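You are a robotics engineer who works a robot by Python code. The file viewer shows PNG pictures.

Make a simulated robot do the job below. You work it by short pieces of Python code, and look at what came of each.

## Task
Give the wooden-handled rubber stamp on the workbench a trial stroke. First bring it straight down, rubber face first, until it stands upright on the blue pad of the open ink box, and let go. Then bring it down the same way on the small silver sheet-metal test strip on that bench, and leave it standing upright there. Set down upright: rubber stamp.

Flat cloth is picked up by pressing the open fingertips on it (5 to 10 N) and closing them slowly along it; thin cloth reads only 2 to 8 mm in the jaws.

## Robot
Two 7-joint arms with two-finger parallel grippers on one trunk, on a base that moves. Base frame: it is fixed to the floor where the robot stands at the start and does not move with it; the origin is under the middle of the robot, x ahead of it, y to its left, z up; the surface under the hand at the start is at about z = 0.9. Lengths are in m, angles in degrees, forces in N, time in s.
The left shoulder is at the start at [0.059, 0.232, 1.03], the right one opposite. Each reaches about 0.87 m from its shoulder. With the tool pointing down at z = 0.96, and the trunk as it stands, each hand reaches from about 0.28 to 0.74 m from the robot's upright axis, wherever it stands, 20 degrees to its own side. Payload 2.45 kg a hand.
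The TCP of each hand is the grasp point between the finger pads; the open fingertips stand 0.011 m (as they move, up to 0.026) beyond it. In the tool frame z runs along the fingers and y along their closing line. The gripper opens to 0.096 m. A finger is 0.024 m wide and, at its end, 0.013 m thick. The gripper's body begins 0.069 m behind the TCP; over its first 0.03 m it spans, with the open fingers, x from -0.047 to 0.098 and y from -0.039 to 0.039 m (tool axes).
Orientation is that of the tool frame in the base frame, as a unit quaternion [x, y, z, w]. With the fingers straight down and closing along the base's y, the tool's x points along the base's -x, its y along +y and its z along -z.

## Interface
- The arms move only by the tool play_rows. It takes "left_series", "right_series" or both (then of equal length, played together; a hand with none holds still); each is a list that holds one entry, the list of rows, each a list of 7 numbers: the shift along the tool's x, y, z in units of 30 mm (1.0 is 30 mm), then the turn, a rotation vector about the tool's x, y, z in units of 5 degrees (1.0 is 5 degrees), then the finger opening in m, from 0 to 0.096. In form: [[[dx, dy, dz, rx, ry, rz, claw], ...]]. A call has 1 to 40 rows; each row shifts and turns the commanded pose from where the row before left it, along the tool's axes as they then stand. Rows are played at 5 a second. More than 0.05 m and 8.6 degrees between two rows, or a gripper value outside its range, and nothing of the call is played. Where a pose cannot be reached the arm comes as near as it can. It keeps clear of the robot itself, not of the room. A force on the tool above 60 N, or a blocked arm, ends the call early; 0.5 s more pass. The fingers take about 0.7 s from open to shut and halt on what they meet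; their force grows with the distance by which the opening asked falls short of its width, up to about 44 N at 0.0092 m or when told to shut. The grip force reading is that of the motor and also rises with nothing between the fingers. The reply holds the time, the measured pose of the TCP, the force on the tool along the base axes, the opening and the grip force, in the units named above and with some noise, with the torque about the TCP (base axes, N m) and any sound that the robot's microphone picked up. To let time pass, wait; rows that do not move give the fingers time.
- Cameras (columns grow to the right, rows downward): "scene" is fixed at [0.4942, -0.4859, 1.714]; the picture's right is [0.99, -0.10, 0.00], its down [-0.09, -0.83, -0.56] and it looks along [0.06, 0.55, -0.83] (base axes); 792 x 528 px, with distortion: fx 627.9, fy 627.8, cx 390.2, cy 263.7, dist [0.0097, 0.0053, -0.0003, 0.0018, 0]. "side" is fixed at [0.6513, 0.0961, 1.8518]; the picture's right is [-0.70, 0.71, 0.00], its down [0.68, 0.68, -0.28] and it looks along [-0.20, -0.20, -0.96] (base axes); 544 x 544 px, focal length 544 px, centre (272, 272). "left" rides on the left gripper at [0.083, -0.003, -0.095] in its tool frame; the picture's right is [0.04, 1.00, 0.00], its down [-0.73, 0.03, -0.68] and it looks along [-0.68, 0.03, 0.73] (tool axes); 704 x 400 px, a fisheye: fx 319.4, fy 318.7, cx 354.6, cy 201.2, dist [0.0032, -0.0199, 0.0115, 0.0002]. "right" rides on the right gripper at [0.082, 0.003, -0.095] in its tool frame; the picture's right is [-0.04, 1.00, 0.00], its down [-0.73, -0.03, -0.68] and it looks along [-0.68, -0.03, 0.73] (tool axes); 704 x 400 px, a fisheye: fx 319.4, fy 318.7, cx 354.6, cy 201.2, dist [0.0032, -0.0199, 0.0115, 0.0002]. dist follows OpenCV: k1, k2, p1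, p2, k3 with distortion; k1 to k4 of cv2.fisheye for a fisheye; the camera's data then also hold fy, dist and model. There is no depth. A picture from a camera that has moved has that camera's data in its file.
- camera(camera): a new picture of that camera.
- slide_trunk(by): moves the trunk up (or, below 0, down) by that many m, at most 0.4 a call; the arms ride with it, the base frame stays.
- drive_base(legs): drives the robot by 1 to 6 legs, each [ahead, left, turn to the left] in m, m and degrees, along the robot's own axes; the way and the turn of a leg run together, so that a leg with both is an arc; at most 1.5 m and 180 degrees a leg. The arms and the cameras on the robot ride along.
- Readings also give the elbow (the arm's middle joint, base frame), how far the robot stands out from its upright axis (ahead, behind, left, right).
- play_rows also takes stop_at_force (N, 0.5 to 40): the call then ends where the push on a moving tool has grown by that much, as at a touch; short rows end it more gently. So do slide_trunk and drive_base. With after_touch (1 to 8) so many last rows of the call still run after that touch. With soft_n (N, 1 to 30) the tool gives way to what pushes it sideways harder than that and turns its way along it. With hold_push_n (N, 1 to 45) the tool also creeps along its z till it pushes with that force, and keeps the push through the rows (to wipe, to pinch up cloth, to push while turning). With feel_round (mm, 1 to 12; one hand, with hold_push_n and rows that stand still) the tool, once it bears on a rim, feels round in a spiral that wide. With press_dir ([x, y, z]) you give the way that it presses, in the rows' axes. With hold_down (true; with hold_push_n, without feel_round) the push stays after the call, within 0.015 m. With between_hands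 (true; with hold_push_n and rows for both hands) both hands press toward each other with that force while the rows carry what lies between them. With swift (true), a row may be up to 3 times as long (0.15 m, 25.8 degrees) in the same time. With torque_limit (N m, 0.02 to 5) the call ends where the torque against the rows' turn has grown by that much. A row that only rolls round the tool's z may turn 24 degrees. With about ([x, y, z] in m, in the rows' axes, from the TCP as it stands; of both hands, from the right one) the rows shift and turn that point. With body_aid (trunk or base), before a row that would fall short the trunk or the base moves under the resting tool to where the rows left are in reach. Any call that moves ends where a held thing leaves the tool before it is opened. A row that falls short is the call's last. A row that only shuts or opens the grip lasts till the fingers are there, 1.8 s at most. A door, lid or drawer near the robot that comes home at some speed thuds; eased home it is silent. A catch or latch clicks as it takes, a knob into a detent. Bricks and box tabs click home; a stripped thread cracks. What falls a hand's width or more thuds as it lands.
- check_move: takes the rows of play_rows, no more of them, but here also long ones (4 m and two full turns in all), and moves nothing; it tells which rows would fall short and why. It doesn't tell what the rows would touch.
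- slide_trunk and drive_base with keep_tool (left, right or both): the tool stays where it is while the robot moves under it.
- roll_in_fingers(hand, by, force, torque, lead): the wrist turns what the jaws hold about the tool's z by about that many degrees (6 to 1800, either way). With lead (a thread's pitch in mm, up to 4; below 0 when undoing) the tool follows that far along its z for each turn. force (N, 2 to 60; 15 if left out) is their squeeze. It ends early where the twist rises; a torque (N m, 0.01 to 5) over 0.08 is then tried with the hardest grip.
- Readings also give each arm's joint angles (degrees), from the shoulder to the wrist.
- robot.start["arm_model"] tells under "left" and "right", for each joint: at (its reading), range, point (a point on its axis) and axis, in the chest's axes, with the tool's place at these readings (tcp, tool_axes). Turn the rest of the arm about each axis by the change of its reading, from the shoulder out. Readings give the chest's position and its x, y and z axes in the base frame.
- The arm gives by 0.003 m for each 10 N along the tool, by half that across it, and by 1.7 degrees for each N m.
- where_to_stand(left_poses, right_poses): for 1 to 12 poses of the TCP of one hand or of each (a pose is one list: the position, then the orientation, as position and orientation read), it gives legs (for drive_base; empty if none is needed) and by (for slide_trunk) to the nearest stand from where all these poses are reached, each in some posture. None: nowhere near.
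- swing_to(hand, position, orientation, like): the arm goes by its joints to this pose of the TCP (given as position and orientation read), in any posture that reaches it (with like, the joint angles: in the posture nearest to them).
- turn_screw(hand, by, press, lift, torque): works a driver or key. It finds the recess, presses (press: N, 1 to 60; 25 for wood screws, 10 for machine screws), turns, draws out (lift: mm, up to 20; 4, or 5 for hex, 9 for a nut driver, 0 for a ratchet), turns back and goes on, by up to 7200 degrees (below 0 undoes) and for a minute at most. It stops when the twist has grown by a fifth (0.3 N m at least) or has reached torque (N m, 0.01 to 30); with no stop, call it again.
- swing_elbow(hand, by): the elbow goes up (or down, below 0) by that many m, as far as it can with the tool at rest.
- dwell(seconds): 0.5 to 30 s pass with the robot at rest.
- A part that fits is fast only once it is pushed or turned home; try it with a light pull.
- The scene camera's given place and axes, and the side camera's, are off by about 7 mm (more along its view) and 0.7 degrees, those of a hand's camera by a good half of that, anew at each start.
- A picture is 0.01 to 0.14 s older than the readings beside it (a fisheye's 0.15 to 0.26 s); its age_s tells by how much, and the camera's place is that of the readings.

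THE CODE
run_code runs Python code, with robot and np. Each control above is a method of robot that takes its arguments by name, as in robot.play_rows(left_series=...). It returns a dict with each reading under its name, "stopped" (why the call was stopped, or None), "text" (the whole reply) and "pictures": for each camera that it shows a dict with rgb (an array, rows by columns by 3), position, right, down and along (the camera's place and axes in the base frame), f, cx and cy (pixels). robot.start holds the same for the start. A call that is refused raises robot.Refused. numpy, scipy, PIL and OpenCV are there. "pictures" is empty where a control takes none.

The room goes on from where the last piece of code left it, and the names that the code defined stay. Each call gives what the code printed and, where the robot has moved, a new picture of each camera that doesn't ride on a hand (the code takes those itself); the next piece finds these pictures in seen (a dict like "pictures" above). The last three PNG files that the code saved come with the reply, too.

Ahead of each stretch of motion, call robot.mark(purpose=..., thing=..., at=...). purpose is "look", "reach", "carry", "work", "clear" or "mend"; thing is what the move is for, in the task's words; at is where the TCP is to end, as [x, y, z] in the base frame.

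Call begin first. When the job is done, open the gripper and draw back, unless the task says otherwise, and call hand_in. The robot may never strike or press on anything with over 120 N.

Request:
begin()

```text
The code runs in /workdir/runs/start0.
t: 0.0
left_position: [0.5428, 0.2092, 1.131]
left_orientation: [0.0, 1.0, 0.0, -0.001]
left_force: [0.7, 0.8, 0.4]
left_ft_torque: [0.0, -0.02, -0.01]
left_grip_width: 0.0959
left_gripper_force: 0.0
left_joint angles: [133.3, 31.9, -88.7, 71.8, -68.2, 115.2, -134.8]
left_elbow: [0.3172, 0.3903, 1.196]
right_position: [0.3345, -0.1878, 1.1856]
right_orientation: [0.0, 1.0, 0.001, 0.0]
right_force: [-0.6, -0.6, -0.1]
right_ft_torque: [-0.01, -0.02, 0.05]
right_grip_width: 0.0959
right_gripper_force: 0.1
right_joint angles: [151.5, 43.6, -85.8, 103.7, -41.4, 115.2, -106.8]
right_elbow: [0.2307, -0.4489, 1.2362]
trunk travel left (down, up): [-0.2, 0.367]
robot x, y, heading: [0.0032, 0.0012, -0.1]
stands out: [0.597, 0.304, 0.457, 0.516]
chest position: [0.0445, -0.0001, 1.0323]
chest axes: [[0.981, 0.0, -0.1938], [0.0, 1.0, 0.0002], [0.1938, -0.0002, 0.981]]
at 0 s; pictures: scene, side
```

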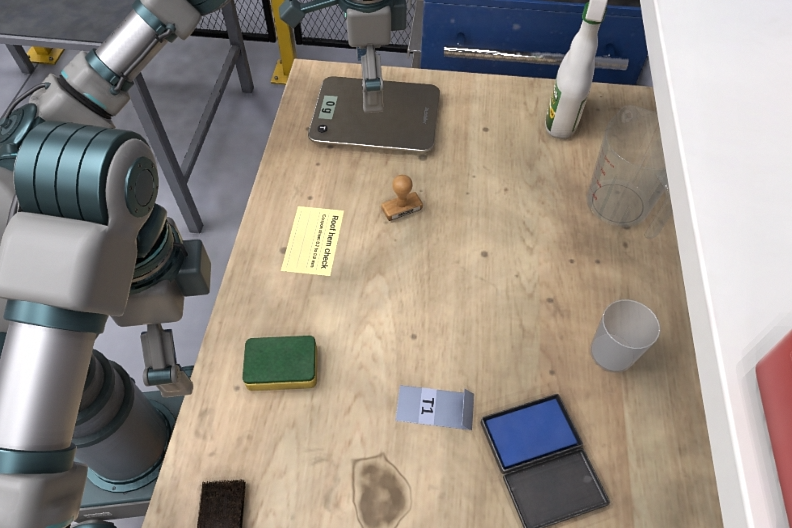

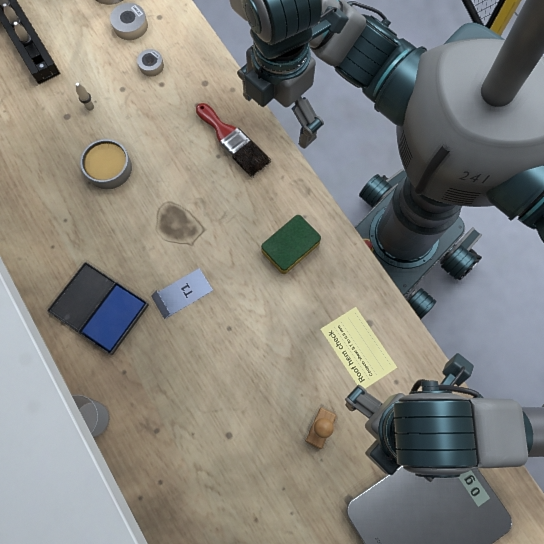

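```python
import cv2, numpy as np
from PIL import Image
print(robot.start.keys())
for k,v in robot.start['pictures'].items():
    print(k,{a:b for a,b in v.items() if a!='rgb'})
S0=robot.start['pictures']
def crop(p,x0,y0,x1,y1,s,name):
    im=Image.fromarray(p['rgb']).crop((x0,y0,x1,y1)).resize(((x1-x0)*s,(y1-y0)*s),Image.BICUBIC); im.save(name); return im
r=robot.camera(camera='left')
print(r['text'])
L0=r['pictures']['left']
print({a:b for a,b in L0.items() if a!='rgb'})
Image.fromarray(L0['rgb']).resize((1408,800),Image.BICUBIC).save('l0.png')
crop(S0['scene'],360,155,450,235,10,'a.png')
crop(S0['side'],285,390,365,470,10,'b.png')
```

```text
dict_keys(['stopped', 'text', 't', 'left_position', 'left_orientation', 'left_force', 'left_ft_torque', 'left_grip_width', 'left_gripper_force', 'left_joint angles', 'left_elbow', 'right_position', 'right_orientation', 'right_force', 'right_ft_torque', 'right_grip_width', 'right_gripper_force', 'right_joint angles', 'right_elbow', 'trunk travel left (down, up)', 'robot x, y, heading', 'stands out', 'chest position', 'chest axes', 'pictures', 'arm_model'])
scene {'position': array([ 0.4942, -0.4859,  1.714 ]), 'right': array([ 0.9946, -0.1038,  0.    ]), 'down': array([-0.0863, -0.8273, -0.5551]), 'along': array([ 0.0576,  0.5521, -0.8318]), 'f': 627.9, 'cx': 390.2, 'cy': 263.7, 'fy': 627.8, 'dist': array([ 0.0097,  0.0053, -0.0003,  0.0018,  0.    ]), 'model': 'radial', 'age_s': 0.029}
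right {'position': array([ 0.2516, -0.1845,  1.281 ]), 'right': array([0.0402, 0.9992, 0.0015]), 'down': array([ 0.7346, -0.0305,  0.6779]), 'along': array([ 0.6773, -0.0261, -0.7353]), 'f': 319.4, 'cx': 354.6, 'cy': 201.2, 'fy': 318.7, 'dist': array([ 0.0032, -0.0199,  0.0115,  0.0002]), 'model': 'fisheye', 'age_s': 0.196}
left {'position': array([0.4613, 0.2052, 1.2256]), 'right': array([-4.090e-02,  9.992e-01, -1.000e-04]), 'down': array([0.7336, 0.0302, 0.679 ]), 'along': array([ 0.6783,  0.0277, -0.7342]), 'f': 319.4, 'cx': 354.6, 'cy': 201.2, 'fy': 318.7, 'dist': array([ 0.0032, -0.0199,  0.0115,  0.0002]), 'model': 'fisheye', 'age_s': 0.235}
side {'position': array([0.6513, 0.0961, 1.8518]), 'right': array([-0.7032,  0.711 ,  0.    ]), 'down': array([ 0.6828,  0.6753, -0.2787]), 'along': array([-0.1982, -0.196 , -0.9604]), 'f': 544.3, 'cx': 272.0, 'cy': 272.0, 'age_s': 0.04}
taken
{'position': array([0.4613, 0.2052, 1.2256]), 'right': array([-4.090e-02,  9.992e-01, -1.000e-04]), 'down': array([0.7336, 0.0302, 0.679 ]), 'along': array([ 0.6783,  0.0277, -0.7342]), 'f': 319.4, 'cx': 354.6, 'cy': 201.2, 'fy': 318.7, 'dist': array([ 0.0032, -0.0199,  0.0115,  0.0002]), 'model': 'fisheye', 'age_s': 0.235}
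at 0 s; pictures: l0.png, a.png, b.png
```

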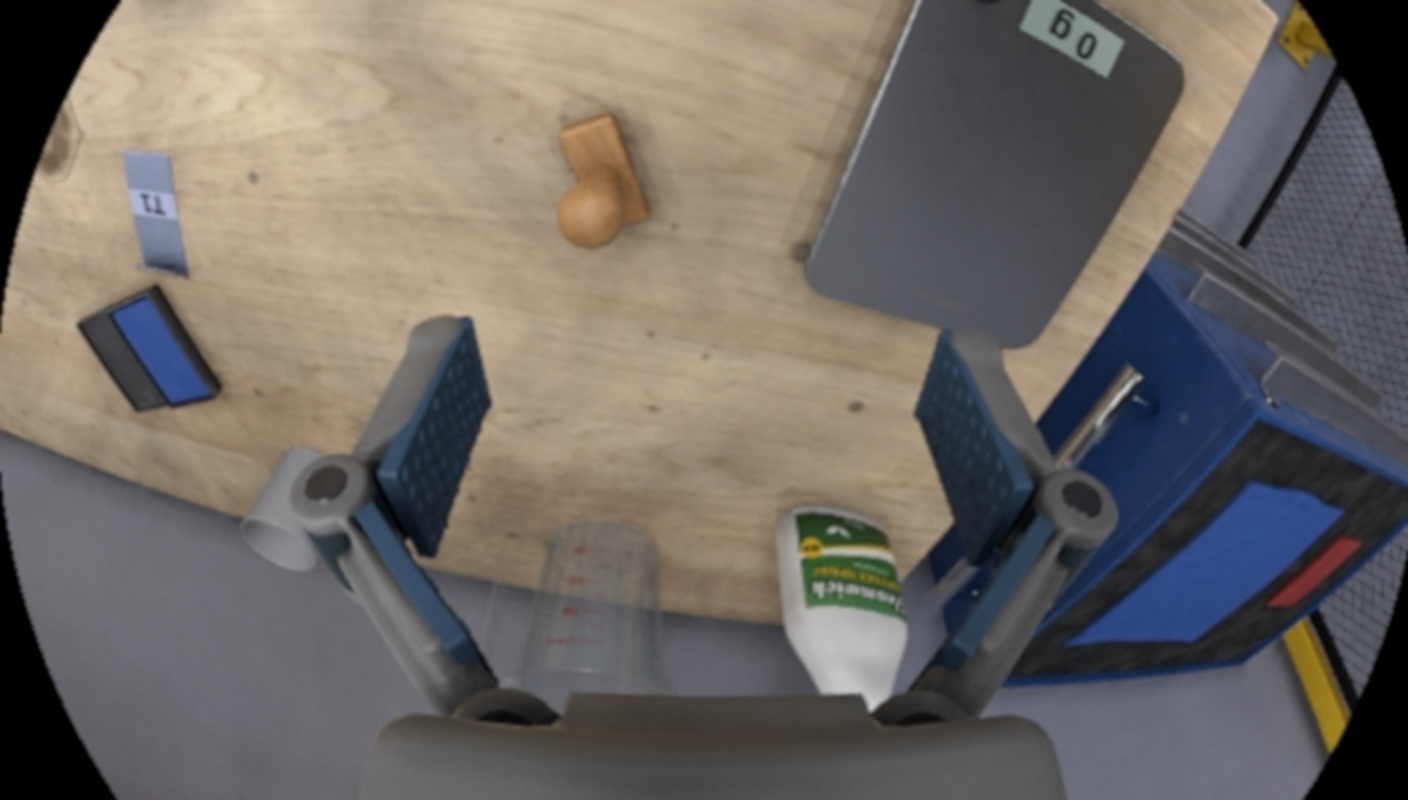

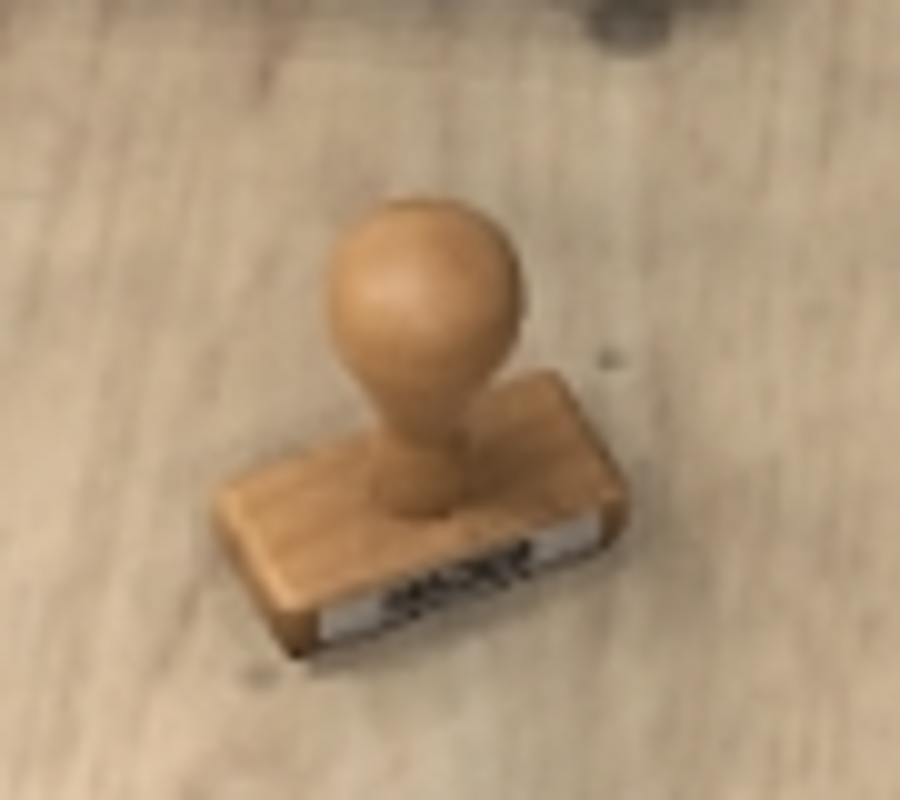

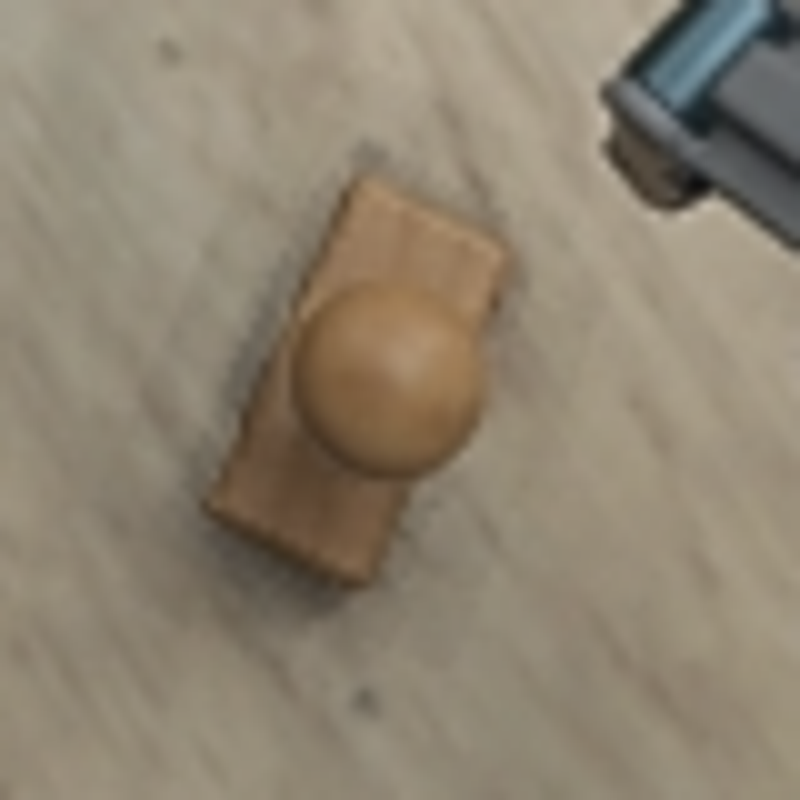

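```python
crop(S0['scene'],380,370,620,528,5,'a.png')
crop(S0['side'],35,245,225,365,6,'b.png')
R0=S0['right']
Image.fromarray(R0['rgb']).resize((1408,800),Image.BICUBIC).save('r0.png')
```

```text
at 0 s; pictures: a.png, b.png, r0.png
```

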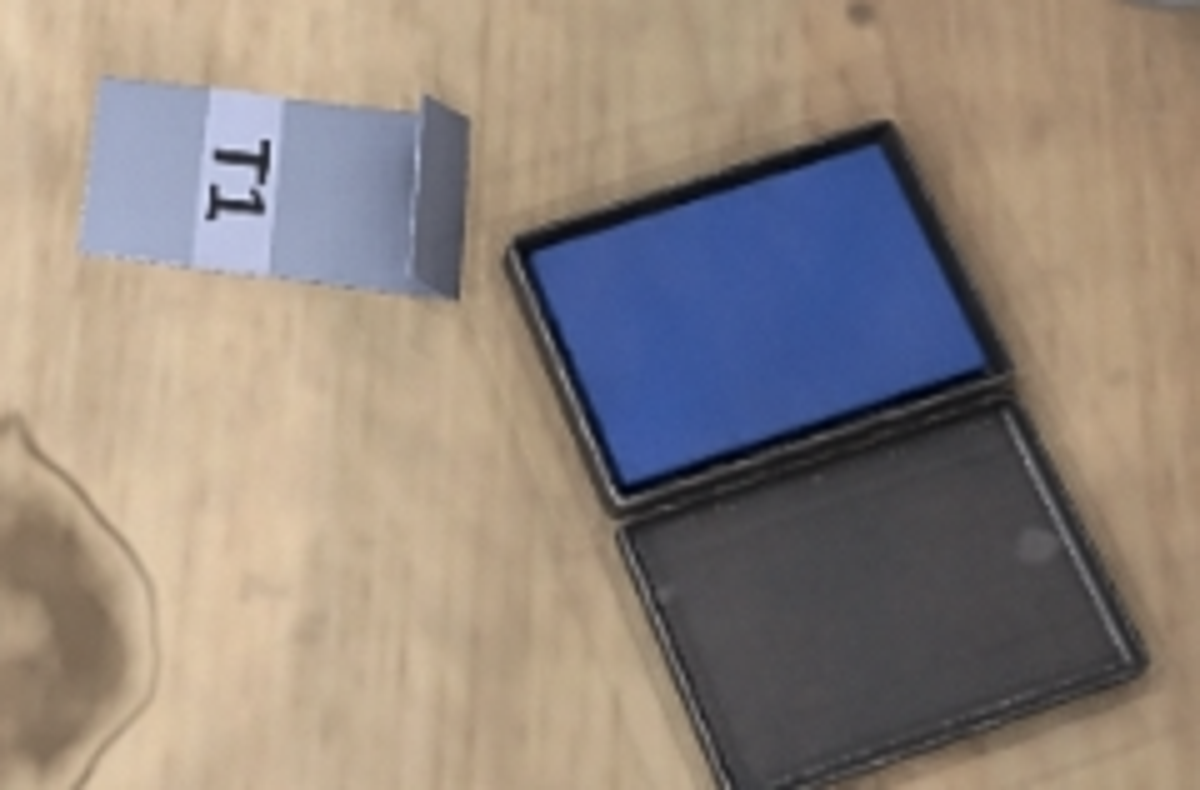

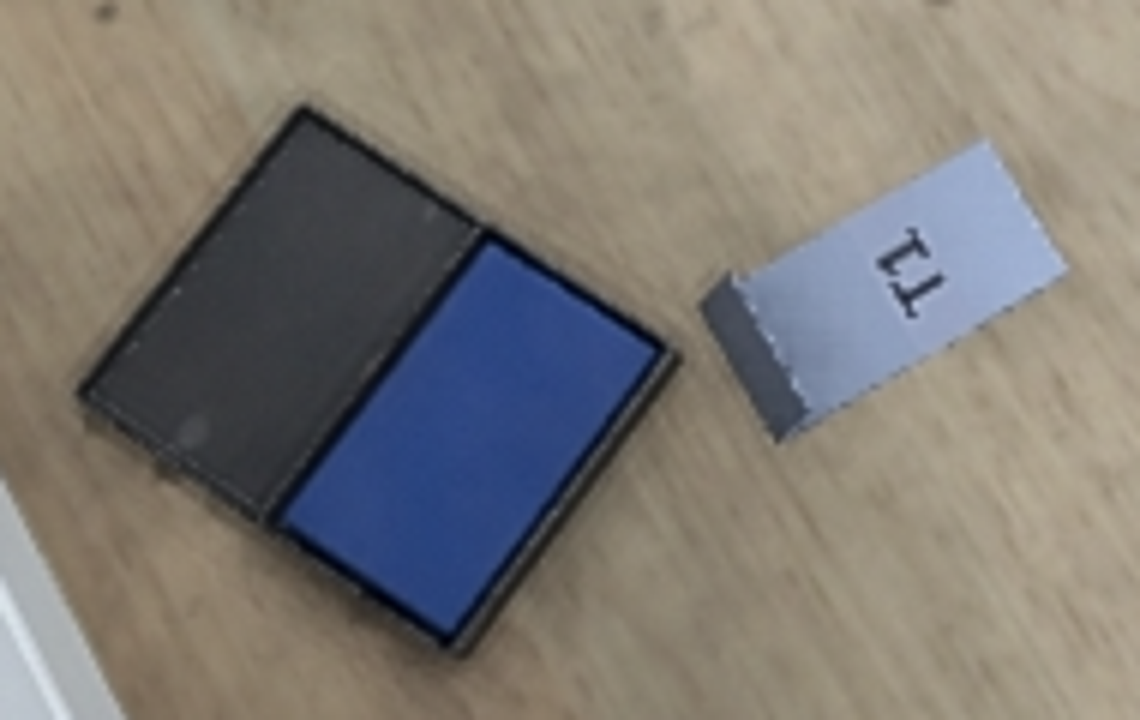

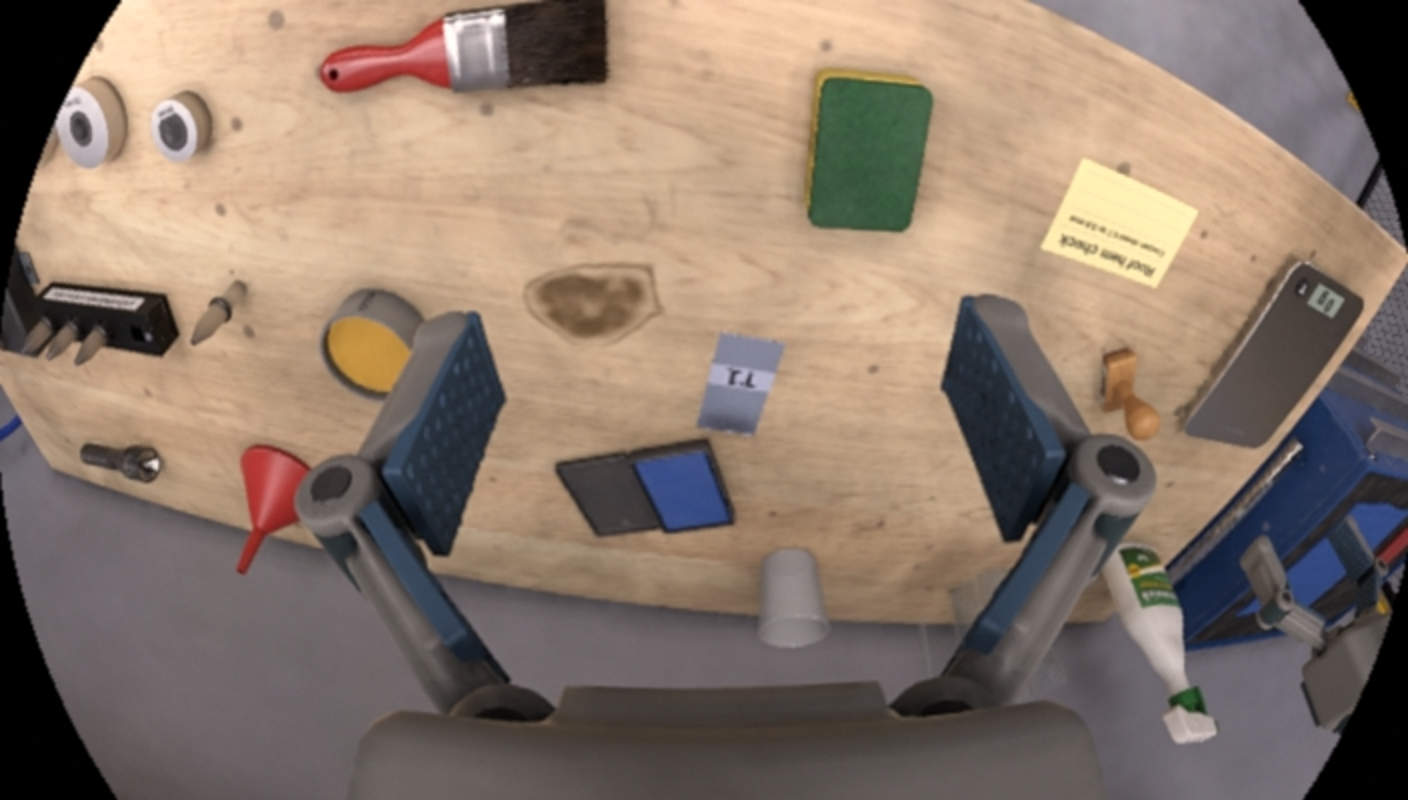

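```python
from scipy.spatial.transform import Rotation as Rot
from scipy.optimize import least_squares
def camR(p):
    R=np.array([p['right'],p['down'],p['along']],float)
    u,s,vt=np.linalg.svd(R); return u@vt
def proj(p,X):
    X=np.atleast_2d(np.array(X,float)); c=(X-p['position'])@camR(p).T
    fx=p['f']; fy=p.get('fy',fx); m=p.get('model')
    if m=='fisheye':
        r=np.hypot(c[:,0],c[:,1]); th=np.arctan2(r,c[:,2]); k=p['dist']
        td=th*(1+k[0]*th**2+k[1]*th**4+k[2]*th**6+k[3]*th**8)
        x=td*c[:,0]/np.maximum(r,1e-12); y=td*c[:,1]/np.maximum(r,1e-12)
    else:
        x=c[:,0]/c[:,2]; y=c[:,1]/c[:,2]
        if m=='radial':
            k1,k2,p1,p2,k3=p['dist']; r2=x*x+y*y; f=1+k1*r2+k2*r2*r2+k3*r2**3
            x,y=x*f+2*p1*x*y+p2*(r2+2*x*x), y*f+p1*(r2+2*y*y)+2*p2*x*y
    return np.stack([fx*x+p['cx'],fy*y+p['cy']],1)
def ray(p,uv):
    fx=p['f']; fy=p.get('fy',fx); m=p.get('model')
    x=(uv[0]-p['cx'])/fx; y=(uv[1]-p['cy'])/fy
    if m=='fisheye':
        td=np.hypot(x,y); th=td; k=p['dist']
        for i in range(30): th=td/(1+k[0]*th**2+k[1]*th**4+k[2]*th**6+k[3]*th**8)
        d=np.array([np.sin(th)*x/max(td,1e-12),np.sin(th)*y/max(td,1e-12),np.cos(th)])
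    else:
        if m=='radial':
            K=np.array([[fx,0,p['cx']],[0,fy,p['cy']],[0,0,1]])
            x,y=cv2.undistortPoints(np.array([[uv]],float),K,np.array(p['dist']))[0,0]
        d=np.array([x,y,1.])
    d=camR(p).T@d; return d/np.linalg.norm(d)
def onz(p,uv,z):
    d=ray(p,uv); return p['position']+d*(z-p['position'][2])/d[2]
def tri(obs):
    A=np.zeros((3,3)); b=np.zeros(3)
    for p,uv in obs:
        d=ray(p,uv); M=np.eye(3)-np.outer(d,d); A+=M; b+=M@p['position']
    X=np.linalg.solve(A,b)
    return X,[np.round(proj(p,X)[0]-np.array(uv),1) for p,uv in obs]
np.set_printoptions(precision=4,suppress=True,linewidth=160)
def cz(x0,y0,s): return lambda u,v:(x0+u/s-0.5,y0+v/s-0.5)
sc,sd=S0['scene'],S0['side']
a=cz(380,370,5); b=cz(35,245,6); h=cz(0,0,2); a1=cz(360,155,10); b1=cz(285,390,10)
pts={
 'strip_nl':[(sc,a(102,76)),(sd,b(1068,268)),(R0,h(784,342)),(L0,h(168,153))],
 'strip_nr':[(sc,a(80,251)),(sd,b(987,139)),(R0,h(721,333)),(L0,h(123,152))],
 'strip_fl':[(sc,a(470,118)),(sd,b(780,443))],
 'strip_fr':[(sc,a(459,301)),(sd,b(699,305))],
 'hem_l':[(sc,a(424,94)),(sd,b(808,410))],
 'hem_r':[(sc,a(412,279)),(sd,b(728,271))],
 'pad_nl':[(sc,a(528,254)),(sd,b(660,350)),(R0,h(704,449))],
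 'pad_fl':[(sc,a(879,142)),(sd,b(447,637)),(R0,h(729,522))],
 'pad_fr':[(sc,a(988,366)),(sd,b(284,523)),(R0,h(668,529))],
 'pad_nr':[(sc,a(625,486)),(sd,b(493,239)),(R0,h(634,461))],
 'knob':[(sc,a1(425,295)),(sd,b1(389,381)),(L0,h(590,215)),(R0,h(1143,422))],
 'st_nl':[(sc,a1(215,497)),(sd,b1(513,243)),(L0,h(611,113))],
 'st_nr':[(sc,a1(285,612)),(sd,b1(364,176)),(L0,h(560,131))],
 'st_fl':[(sc,a1(553,369)),(sd,b1(372,585)),(L0,h(649,215))],
 'st_fr':[(sc,a1(628,490)),(sd,b1(206,507))],
}
for k,o in pts.items(): print(k,*tri(o))
```

```text
strip_nl [ 0.5473 -0.1466  0.9008] [array([ 3.1, -0.7]), array([ 4.4, -0.4]), array([-4.3,  3.2]), array([ 1.1, -2.3])]
strip_nr [ 0.537  -0.1942  0.9005] [array([ 3.9, -1.6]), array([ 3.9, -0.6]), array([-4.6,  3. ]), array([ 1.3, -2.9])]
strip_fl [ 0.6457 -0.1715  0.903 ] [array([3.4, 0.4]), array([ 2.3, -1.2])]
strip_fr [ 0.6344 -0.2207  0.9002] [array([3.6, 0.5]), array([ 2.4, -1.2])]
hem_l [ 0.6328 -0.169   0.9166] [array([3.9, 0.5]), array([ 2.7, -1.5])]
hem_r [ 0.6213 -0.218   0.9132] [array([3.9, 0.5]), array([ 2.6, -1.3])]
pad_nl [ 0.6522 -0.2111  0.9067] [array([ 2.3, -0.1]), array([4.3, 1. ]), array([-3.3,  1.2])]
pad_fl [ 0.7515 -0.1909  0.9107] [array([ 2.6, -0.6]), array([4.1, 0.6]), array([-2.6,  0.7])]
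pad_fr [ 0.7648 -0.2517  0.9072] [array([ 2.2, -1. ]), array([3.3, 0.8]), array([-2.6,  0.4])]
pad_nr [ 0.6654 -0.273   0.9059] [array([ 2.5, -0.3]), array([3.7, 1. ]), array([-3. ,  0.9])]
knob [0.5844 0.1567 0.966 ] [array([3. , 0.3]), array([ 6.1, -0.9]), array([ 0.2, -3.5]), array([-3.4,  3.1])]
st_nl [0.553  0.1577 0.9178] [array([4.1, 0.8]), array([ 4.2, -0.5]), array([-2.8, -1. ])]
st_nr [0.5621 0.1322 0.9185] [array([4.3, 0.8]), array([ 4.1, -0.9]), array([-2.2, -0.8])]
st_fl [0.6095 0.1771 0.9204] [array([3.3, 0.6]), array([ 3.7, -0.7]), array([-2. , -0.4])]
st_fr [0.6186 0.1471 0.9247] [array([3.9, 0.5]), array([ 3.3, -2.1])]
at 0 s; pictures: none, as the robot has not moved
```

```python
Image.fromarray(sc['rgb']).resize((1584,1056),Image.BICUBIC).save('a.png')
Image.fromarray(sd['rgb']).resize((1088,1088),Image.BICUBIC).save('b.png')
def plane(p,u1,u2):
    n=np.cross(ray(p,u1),ray(p,u2)); n/=np.linalg.norm(n); return n,n@p['position']
n1,d1=plane(sc,(642,0),(722,527)); n2,d2=plane(sd,(0,262),(148,543))
for y in (-0.4,-0.2,0,0.2):
    print(np.linalg.solve(np.array([n1,n2,[0,1,0]]),[d1,d2,y]))
print(robot.start['arm_model'])
```

```text
[ 0.6698 -0.4     1.3882]
[ 0.7104 -0.2     1.4031]
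[0.7509 0.     1.4181]
[0.7914 0.2    1.433 ]
{'left': {'at': [133.28, 31.89, -88.71, 71.79, -68.22, 115.24, -134.84], 'range': [[-66.0, 170.0], [-23.0, 147.0], [-147.0, 147.0], [2.0, 144.0], [-164.0, 164.0], [-115.0, 115.0], [-172.0, 172.0]], 'point': [[0.015, 0.1616, 0.0005], [0.015, 0.2326, 0.0005], [0.0784, 0.287, 0.0607], [0.2374, 0.3881, 0.2128], [0.3066, 0.3464, 0.2813], [0.4231, 0.2082, 0.3984], [0.434, 0.2082, 0.3445]], 'axis': [[0.0, -1.0, 0.0002], [-0.689, 0.0001, 0.7248], [-0.6154, -0.5283, -0.5849], [0.6974, -0.0192, -0.7164], [-0.5412, 0.6413, -0.544], [0.695, 0.7052, 0.1399], [-0.1974, 0.0001, 0.9803]], 'slides': [False, False, False, False, False, False, False], 'tcp': [0.4639, 0.2082, 0.1959], 'tool_axes': [[-0.9803, -0.0002, -0.1974], [-0.0002, 1.0, -0.0001], [0.1974, -0.0001, -0.9803]]}, 'right': {'at': [151.47, 43.58, -85.84, 103.74, -41.39, 115.17, -106.82], 'range': [[-66.0, 170.0], [-23.0, 147.0], [-147.0, 147.0], [2.0, 144.0], [-164.0, 164.0], [-115.0, 115.0], [-172.0, 172.0]], 'point': [[0.015, -0.1612, 0.0006], [0.015, -0.2322, 0.0006], [0.0503, -0.3032, 0.0663], [0.1407, -0.4468, 0.2391], [0.1702, -0.3742, 0.3102], [0.2074, -0.1877, 0.4114], [0.2183, -0.1876, 0.3575]], 'axis': [[0.0, -1.0, 0.0002], [0.8808, -0.0001, -0.4735], [0.343, -0.6892, 0.6382], [-0.9022, -0.0525, 0.4282], [0.1726, 0.8657, 0.4699], [-0.9382, 0.2898, -0.1892], [0.1981, 0.0013, -0.9802]], 'slides': [False, False, False, False, False, False, False], 'tcp': [0.2483, -0.1874, 0.2089], 'tool_axes': [[-0.9802, 0.0005, -0.1981], [0.0003, 1.0, 0.0014], [0.1981, 0.0013, -0.9802]]}}
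at 0 s; pictures: a.png, b.png
```

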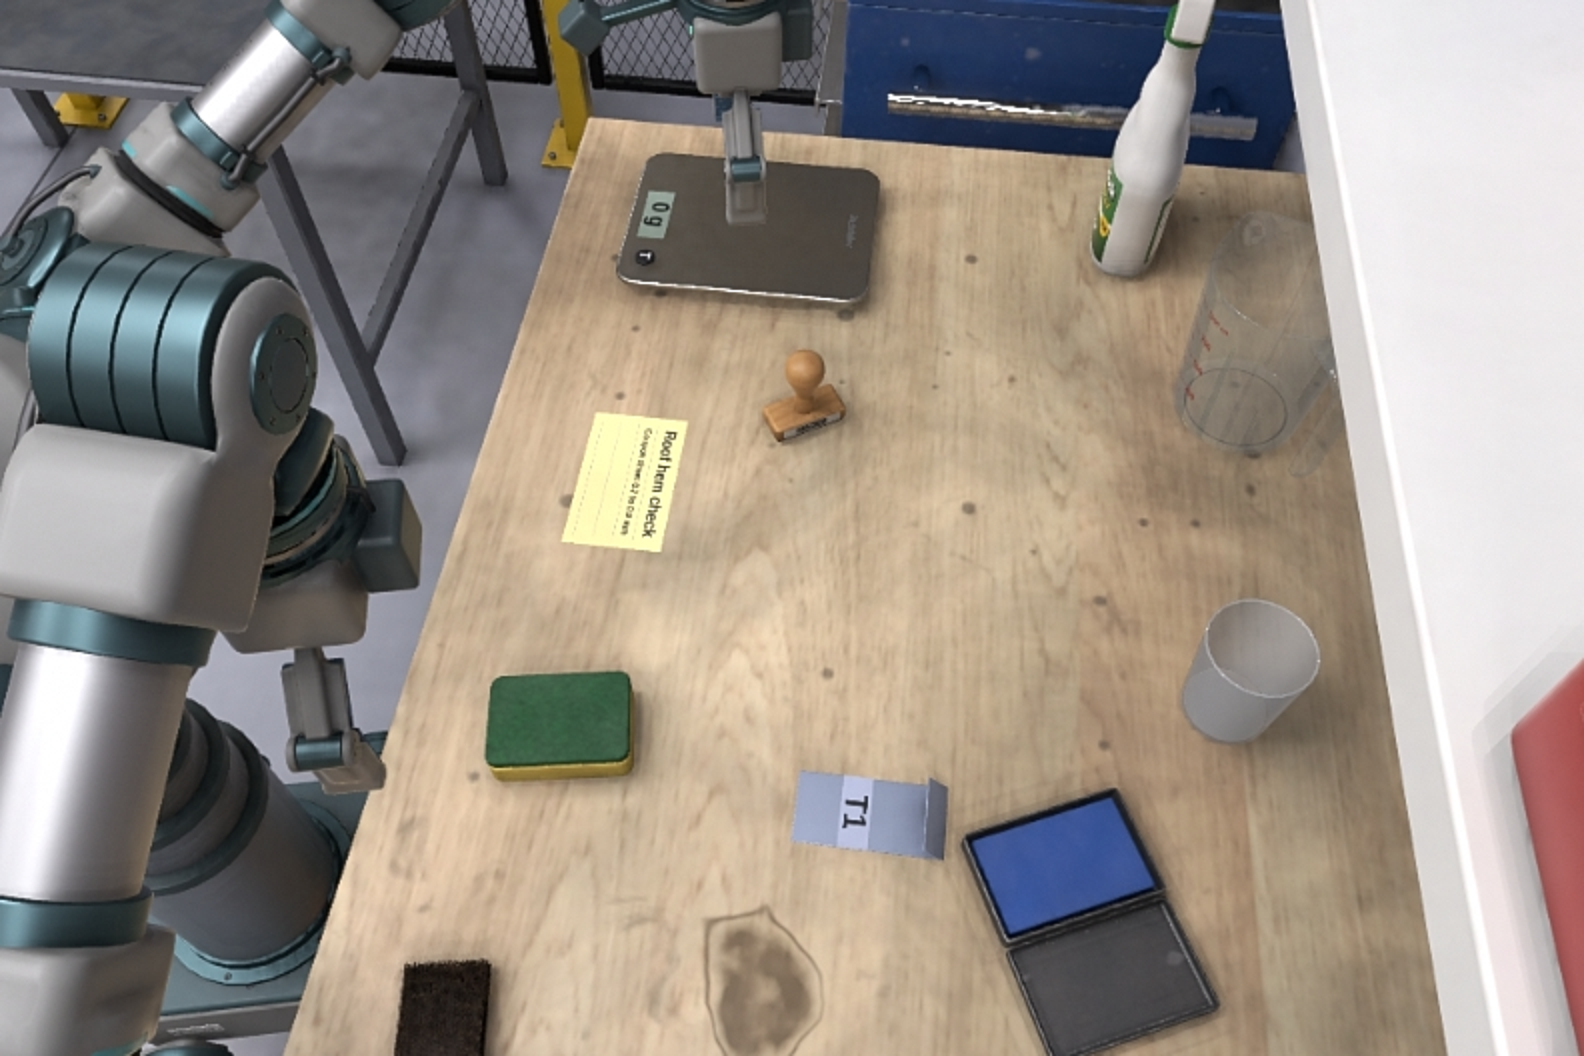

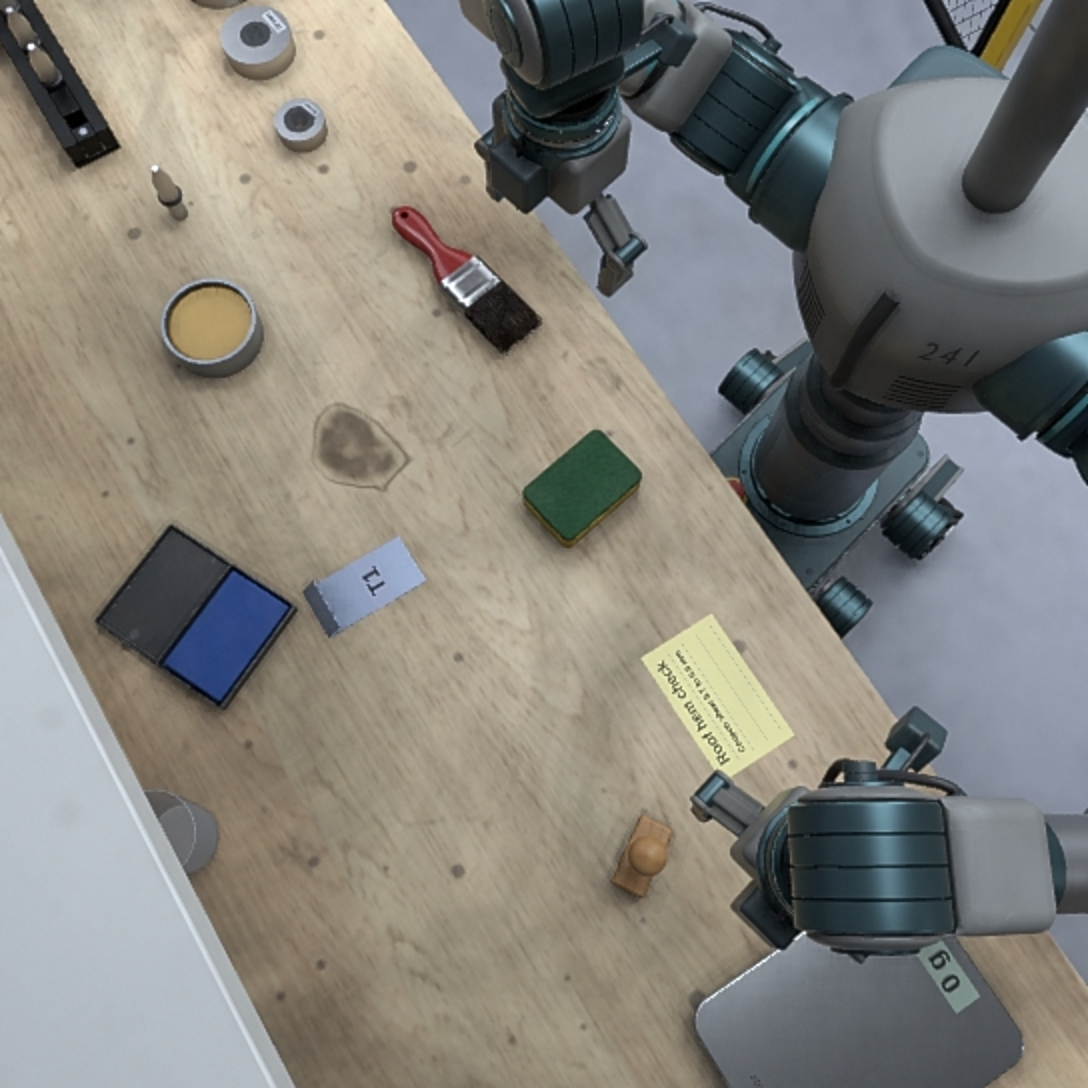

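```python
def blob(p,uv,r=5):
    g=cv2.cvtColor(p['rgb'],cv2.COLOR_RGB2GRAY).astype(float)
    u,v=uv
    for it in range(3):
        x0,y0=int(round(u)),int(round(v))
        w=g[y0-r:y0+r+1,x0-r:x0+r+1]; bg=np.median(w); d=np.clip(bg-w-0.35*(bg-w.min()),0,None)
        yy,xx=np.mgrid[y0-r:y0+r+1,x0-r:x0+r+1]
        u,v=(d*xx).sum()/d.sum(),(d*yy).sum()/d.sum()
    return (u,v)
B=lambda p,u,v,r=5:(p,blob(p,h(u,v),r))
flat={
 'k1':[B(sc,827,673),B(sd,458,657),B(L0,253,178,4),B(R0,873,369,4)],
 'k2':[B(sc,968,508),B(sd,458,871)],
 'k3':[B(sc,620,396),B(sd,793,764)],
 'k4':[B(sc,474,776),B(R0,826,45)],
 'k5':[B(sc,971,259),B(L0,855,407)],
 'k6':[B(sc,1011,379,4),B(sd,518,988,4),B(L0,652,408,4)],
 'k7':[B(sc,1104,744),B(sd,248,744),B(R0,772,514,3)],
 'k8':[B(sc,1143,522),B(sd,321,965),B(L0,472,497,3)],
 'k9':[B(sd,409,166),B(R0,276,19)],
 'k10':[B(sd,324,169,4),B(R0,237,124,4)],
 'n1':[(sc,h(596,412)),(sd,h(795,735)),(R0,h(1198,211))],
 'n2':[(sc,h(563,542)),(sd,h(712,614)),(R0,h(1084,158))],
 'n3':[(sc,h(661,551)),(sd,h(641,658)),(R0,h(1041,250))],
 'n4':[(sc,h(688,421)),(R0,h(1157,288))],
}
flat['strip_nl']=pts['strip_nl']; flat['strip_nr']=pts['strip_nr']
free={k:v for k,v in pts.items() if k not in flat}
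def adj(p,d):
    q=dict(p); R=camR(p)@Rot.from_rotvec(d[3:]).as_matrix().T
    q['position']=p['position']+d[:3]; q['right'],q['down'],q['along']=R; return q
cams=[sc,sd,L0,R0]; sig=[(0.005,0.008),(0.005,0.008),(0.003,0.005),(0.003,0.005)]
ci=lambda p:[i for i,c in enumerate(cams) if c is p][0]
X0=[tri(o)[0] for o in flat.values()]; Y0=[tri(o)[0] for o in free.values()]
x0=np.r_[np.zeros(24),0.9,np.array(X0)[:,:2].ravel(),np.array(Y0).ravel()]
def unpack(x):
    cs=[adj(c,x[6*i:6*i+6]) for i,c in enumerate(cams)]; z=x[24]
    F=x[25:25+2*len(flat)].reshape(-1,2); G=x[25+2*len(flat):].reshape(-1,3)
    P={k:np.r_[f,z] for k,f in zip(flat,F)}; P.update({k:g for k,g in zip(free,G)})
    return cs,z,P
def res(x):
    cs,z,P=unpack(x); r=[]
    for k,o in {**flat,**free}.items():
        for p,uv in o: r+=list((proj(cs[ci(p)],P[k])[0]-uv)/0.5)
    for i in range(4): r+=list(x[6*i:6*i+3]/sig[i][0])+list(x[6*i+3:6*i+6]/sig[i][1])
    return np.array(r)
s=least_squares(res,x0,loss='soft_l1'); cs,zt,P=unpack(s.x)
print(zt, s.x[:24].reshape(4,6))
for k,o in {**flat,**free}.items(): print(k,P[k],[np.round(proj(cs[ci(p)],P[k])[0]-uv,1) for p,uv in o])
scA,sdA=cs[0],cs[1]
for nm,(e1,e2) in {'bottom':((h(1281,0),h(1445,1055)),(h(0,562),h(268,1087))),'top':((h(1296,0),h(1492,1055)),(h(0,535),h(284,1087)))}.items():
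    n1,d1=plane(scA,*e1); n2,d2=plane(sdA,*e2)
    print(nm,[np.linalg.solve(np.array([n1,n2,[0,1,0]]),[d1,d2,y]) for y in (-0.4,-0.2,0,0.2)])
crop(sd,0,240,170,544,4,'b.png')
```

```text
0.9002827117001714 [[ 0.0031  0.0059 -0.0059 -0.0028  0.0012 -0.004 ]
 [-0.0055  0.0003  0.0101  0.0061  0.0011 -0.0023]
 [-0.0009  0.0012 -0.0008  0.0017  0.0103 -0.0024]
 [ 0.0014 -0.0054  0.0006 -0.0051 -0.0023 -0.0001]]
k1 [ 0.5741 -0.0747  0.9003] [array([ 0.2, -0.2]), array([ 0.2, -0.1]), array([-0.3,  0. ]), array([0.1, 0.1])]
k2 [0.7024 0.0552 0.9003] [array([ 0.2, -0.2]), array([ 0.1, -0.3])]
k3 [0.4356 0.1989 0.9003] [array([ 0.2, -0.3]), array([-0. , -0.3])]
k4 [ 0.3248 -0.1267  0.9003] [array([ 0.6, -0.1]), array([-0. , -0.5])]
k5 [0.7546 0.3212 0.9003] [array([-0.2,  0.6]), array([0.2, 0.3])]
k6 [0.7599 0.1794 0.9003] [array([-1.2,  0.5]), array([-4. , 26.5]), array([ 0.1, -0.4])]
k7 [ 0.7571 -0.1498  0.9003] [array([ 0. , -0.2]), array([-0. , -0.2]), array([-0.1,  0.1])]
k8 [0.8337 0.0286 0.9003] [array([ 0.3, -0.6]), array([0.1, 0.3]), array([ -1.4, -14.1])]
k9 [ 0.2573 -0.4722  0.9003] [array([-0.,  0.]), array([-0., -0.])]
k10 [ 0.321  -0.5331  0.9003] [array([ 0.1, -0. ]), array([-0. ,  0.1])]
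n1 [0.4153 0.1836 0.9003] [array([ 0.1, -0.1]), array([-0.1, -0.3]), array([0.3, 0.1])]
n2 [0.3862 0.0593 0.9003] [array([-0.2, -0.5]), array([-0.1, -0.1]), array([-0.2,  0.1])]
n3 [0.461  0.0419 0.9003] [array([0.2, 0.1]), array([0.1, 0.4]), array([-0.1, -0.5])]
n4 [0.4897 0.1666 0.9003] [array([-0. , -0.3]), array([-0.4, -0.1])]
strip_nl [ 0.5453 -0.1471  0.9003] [array([-0.5,  0.6]), array([0.2, 0.2]), array([0.2, 0.2]), array([0. , 0.5])]
strip_nr [ 0.5347 -0.1947  0.9003] [array([0.2, 0. ]), array([-0. ,  0.1]), array([-0.1, -0.2]), array([ 0.1, -0.1])]
strip_fl [ 0.6434 -0.1695  0.9017] [array([-0.2, -0. ]), array([-0.2,  0.1])]
strip_fr [ 0.6318 -0.2186  0.9002] [array([-0.1, -0. ]), array([-0.1,  0. ])]
hem_l [ 0.6303 -0.1669  0.9155] [array([0.1, 0. ]), array([ 0.2, -0.1])]
hem_r [ 0.6186 -0.2159  0.9133] [array([0., 0.]), array([ 0., -0.])]
pad_nl [ 0.6496 -0.2123  0.9113] [array([-0.4,  0.4]), array([0.1, 0.4]), array([0.1, 0.5])]
pad_fl [ 0.7484 -0.1926  0.9144] [array([ 0.5, -0.1]), array([ 0.2, -0.5]), array([ 0.2, -0.2])]
pad_fr [ 0.7611 -0.253   0.9116] [array([ 0.1, -0.2]), array([-0.3, -0.2]), array([ 0. , -0.4])]
pad_nr [ 0.6621 -0.2736  0.9118] [array([-0.4,  0.3]), array([-0.1,  0.3]), array([0.2, 0.3])]
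knob [0.5846 0.1575 0.9625] [array([0.2, 0. ]), array([ 0.1, -0.2]), array([ 0.1, -0.3]), array([-0.2,  0.7])]
st_nl [0.5508 0.1613 0.9126] [array([-0.2,  0.1]), array([0.1, 0.4]), array([-0.2,  0. ])]
st_nr [0.5598 0.1353 0.9139] [array([0. , 0.2]), array([ 0.3, -0.1]), array([0. , 0.2])]
st_fl [0.6077 0.1805 0.9144] [array([-0.7,  0.1]), array([-0.4, -0.2]), array([0.3, 0.2])]
st_fr [0.6176 0.1529 0.9157] [array([0.1, 0. ]), array([ 0.1, -0.1])]
bottom [array([ 0.6722, -0.4   ,  1.3808]), array([ 0.7188, -0.2   ,  1.3826]), array([0.7654, 0.    , 1.3844]), array([0.8119, 0.2   , 1.3861])]
top [array([ 0.646 , -0.4   ,  1.4536]), array([ 0.6955, -0.2   ,  1.4448]), array([0.7451, 0.    , 1.4359]), array([0.7946, 0.2   , 1.4271])]
at 0 s; pictures: b.png
```

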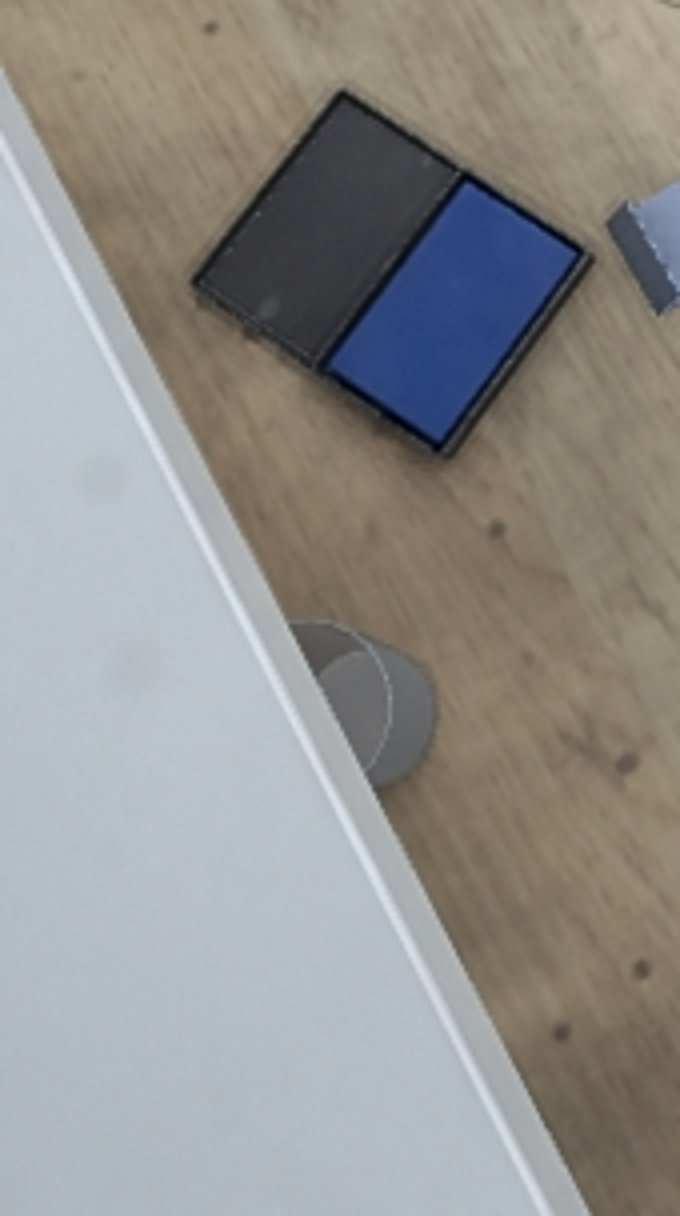

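```python
def qdown(yaw): return (Rot.from_euler('z',yaw,degrees=True)*Rot.from_quat([0,1,0,0])).as_quat()
print('edge',[onz(scA,h(*u),0.9) for u in [(588,118),(440,565),(283,1055)]],[onz(sdA,h(*u),0.9) for u in [(385,0),(1087,985)]])
stamp=np.array([0.5845,0.1575,0.9625]); pad=np.array([0.7053,-0.2329,0.9745]); strip=np.array([0.5828,-0.181,0.9635])
for y0 in (18,0,-20,40):
  poses=[list(stamp)+list(qdown(y0)),list(stamp+[0,0,0.06])+list(qdown(y0)),list(pad)+list(qdown(y0-6)),list(pad+[0,0,0.05])+list(qdown(y0-6)),list(strip)+list(qdown(y0-31))]
  for hand in ('left','right'):
    r=robot.where_to_stand(**{hand+'_poses':poses}); print(y0,hand,r['text'])
for hand in ('left','right'):
    for nm,ps in (('stamp',poses[:2]),('pad+strip',poses[2:])):
        r=robot.where_to_stand(**{hand+'_poses':ps}); print(nm,hand,r['text'])
```

```text
edge [array([0.417 , 0.5557, 0.9   ]), array([0.2934, 0.0478, 0.9   ]), array([ 0.2139, -0.2936,  0.9   ])] [array([ 0.1335, -0.6418,  0.9   ]), array([0.4009, 0.4903, 0.9   ])]
18 left legs: [[0.0, 0.0, -90.0]]
by: 0.0
18 right legs: [[0.0, 0.0, 60.0]]
by: 0.0
0 left legs: [[0.0, 0.0, -90.0]]
by: 0.0
0 right legs: [[0.0, 0.0, 60.0]]
by: 0.0
-20 left legs: [[0.0, 0.0, -90.0]]
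by: 0.0
-20 right legs: [[0.0, 0.0, 60.0]]
by: 0.0
40 left legs: [[0.0, 0.0, -90.0]]
by: 0.0
40 right legs: [[0.0, 0.0, 60.0]]
by: 0.0
stamp left legs: [[0.0, 0.0, -15.0]]
by: 0.0
pad+strip left legs: [[0.0, 0.0, -90.0]]
by: 0.1
stamp right legs: [[0.075, 0.225, 0.0]]
by: 0.0
pad+strip right legs: [[0.0, 0.0, 60.0]]
by: 0.1
at 0 s; pictures: scene, side
```

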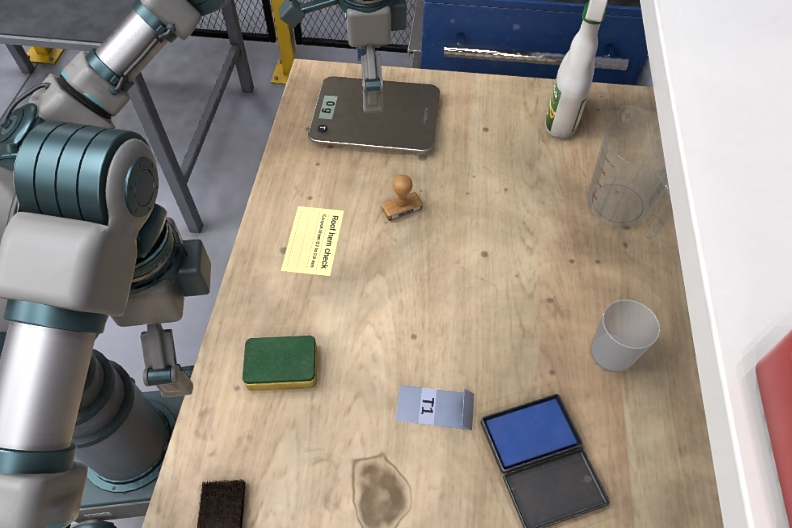

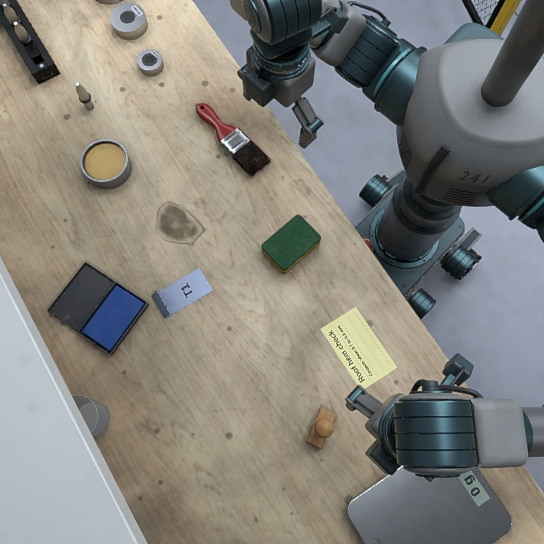

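```python
AM=robot.start['arm_model']
def fk(hand,q):
    m=AM[hand]; R=np.eye(3); t=np.zeros(3); pts_=[]
    for i in range(7):
        a=np.array(m['axis'][i]); a/=np.linalg.norm(a); p=np.array(m['point'][i])
        pts_.append(R@p+t)
        Ri=Rot.from_rotvec(a*np.radians(q[i]-m['at'][i])).as_matrix()
        t=t+R@(p-Ri@p); R=R@Ri
    return R@np.array(m['tcp'])+t, R@np.array(m['tool_axes']).T, pts_
Cp=np.array(robot.start['chest position']); CR=np.array(robot.start['chest axes']).T
def ik(hand,pos,quat,turn,q0):
    Z=Rot.from_euler('z',turn,degrees=True).as_matrix(); cp=Z@Cp; cr=Z@CR
    Rt=cr.T@Rot.from_quat(quat).as_matrix(); pt=cr.T@(np.array(pos)-cp)
    rg=np.array(AM[hand]['range'])
    def f(q):
        p,R,_=fk(hand,q); return np.r_[(p-pt)*1000,Rot.from_matrix(R@Rt.T).as_rotvec()*200,(q-q0)*0.003]
    s=least_squares(f,np.clip(q0,rg[:,0]+.1,rg[:,1]-.1),bounds=(rg[:,0],rg[:,1]))
    return s.x,np.linalg.norm(s.fun[:6]),cr@fk(hand,s.x)[2][3]+cp
for turn in (0,15,20,25,30):
    q=np.array(AM['right']['at']); print('turn',turn)
    for nm,p,y in (('above',stamp+[0,0,.1],18),('stamp',stamp,18),('padup',pad+[0,0,.06],12),('pad',pad,12),('strip',strip,-13)):
        q,e,el=ik('right',p,qdown(y),turn,q); print('  ',nm,np.round(q),round(e,1),el)
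def rows_between(p0,q0,p1,q1,n,claw):
    R0_=Rot.from_quat(q0); rv=(R0_.inv()*Rot.from_quat(q1)).as_rotvec(); out=[]
    for i in range(n):
        Ri=R0_*Rot.from_rotvec(rv*i/n)
        out.append(list(Ri.inv().apply((np.array(p1)-p0)/n)/0.03)+list(np.degrees(rv)/n/5)+[claw])
    return out
pr=np.array(robot.start['right_position']); qr=robot.start['right_orientation']
for turn in (0,20,25,30):
    Z=Rot.from_euler('z',-turn,degrees=True)
    W=[(pr,qr)]+[(Z.apply(p),qdown(y-turn)) for p,y in ((stamp+[0,0,.1],18),(stamp,18),(stamp+[0,0,.06],18),(pad+[0,0,.06],12),(pad,12),(pad+[0,0,.06],12),(strip+[0,0,.06],-13),(strip,-13))]
    rows=sum([rows_between(*W[i],*W[i+1],3,0.06) for i in range(len(W)-1)],[])
    print(turn,robot.check_move(right_series=[rows])['text'])
```

```text
turn 0
   above [ 126.  -23.  -90.   22.  -72.  102. -150.] 26.4 [ 0.3349 -0.0702  1.1584]
   stamp [ 116.  -23.  -90.   26.  -79.   98. -148.] 8.4 [ 0.3531 -0.0702  1.1084]
   padup [ 118.   15.  -85.   32.  -90.  105. -172.] 22.3 [ 0.3825 -0.2934  1.1327]
   pad [ 113.   17.  -86.   35.  -90.  102. -172.] 12.0 [ 0.3889 -0.3009  1.1035]
   strip [ 113.   33.  -86.   80.  -82.  103. -118.] 0.0 [ 0.3568 -0.3928  1.0967]
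turn 15
   above [ 129.   -2. -101.   41.  -63.  103. -140.] 0.0 [ 0.4014 -0.0883  1.1833]
   stamp [ 122.    4. -104.   57.  -66.   92. -132.] 0.0 [ 0.4287 -0.1192  1.1471]
   padup [ 130.   39. -110.   49.  -73.  104. -168.] 0.0 [ 0.4138 -0.3297  1.1579]
   pad [ 126.   43. -110.   58.  -73.   97. -165.] 0.0 [ 0.4137 -0.3512  1.1336]
   strip [ 134.   55. -112.   96.  -71.   94. -114.] 0.0 [ 0.3702 -0.4159  1.1398]
turn 20
   above [ 129.    7. -101.   52.  -64.  102. -134.] 0.0 [ 0.4272 -0.1073  1.1888]
   stamp [ 123.   12. -104.   65.  -67.   91. -128.] 0.0 [ 0.4513 -0.1309  1.1496]
   padup [ 132.   48. -109.   57.  -75.  105. -165.] 0.0 [ 0.4217 -0.346   1.1514]
   pad [ 128.   52. -110.   64.  -76.   99. -162.] 0.0 [ 0.4208 -0.3647  1.1267]
   strip [ 135.   63. -111.  100.  -74.   97. -112.] 0.0 [ 0.3806 -0.4219  1.1214]
turn 25
   above [ 130.   16. -101.   60.  -64.  102. -129.] 0.0 [ 0.4496 -0.1199  1.1906]
   stamp [ 123.   21. -104.   72.  -68.   91. -124.] 0.0 [ 0.4716 -0.1395  1.1501]
   padup [ 135.   57. -109.   63.  -78.  107. -162.] 0.0 [ 0.43   -0.3566  1.1402]
   pad [ 131.   61. -110.   70.  -79.  101. -160.] 0.0 [ 0.4275 -0.3737  1.1156]
   strip [ 137.   72. -109.  104.  -76.  101. -110.] 0.0 [ 0.3902 -0.4244  1.0998]
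turn 30
   above [ 131.   24. -101.   68.  -65.  102. -125.] 0.0 [ 0.4699 -0.1286  1.1895]
   stamp [ 124.   29. -104.   79.  -70.   92. -120.] 0.0 [ 0.49   -0.1457  1.1485]
   padup [ 138.   66. -107.   68.  -82.  111. -160.] 0.0 [ 0.4389 -0.3618  1.1241]
   pad [ 134.   70. -109.   75.  -83.  104. -158.] 0.0 [ 0.4341 -0.3783  1.0998]
   strip [ 138.   80. -107.  108.  -78.  106. -109.] 0.0 [ 0.399  -0.4228  1.0751]
0 right hand would fall short: row 3, 4, 5, 6, 7, 8, 9, 10, 12, 13, 14, 15, 16, 17, 18 (row 3: joint 2 at its end (1 is at the shoulder); short by 0.05 m and 2.0 degrees; another posture of the arm reaches the last pose; with body_aid the robot looks for a place from which the rows are in reach)
20 every row is in reach
25 every row is in reach
30 every row is in reach
at 0 s; pictures: scene, side
```

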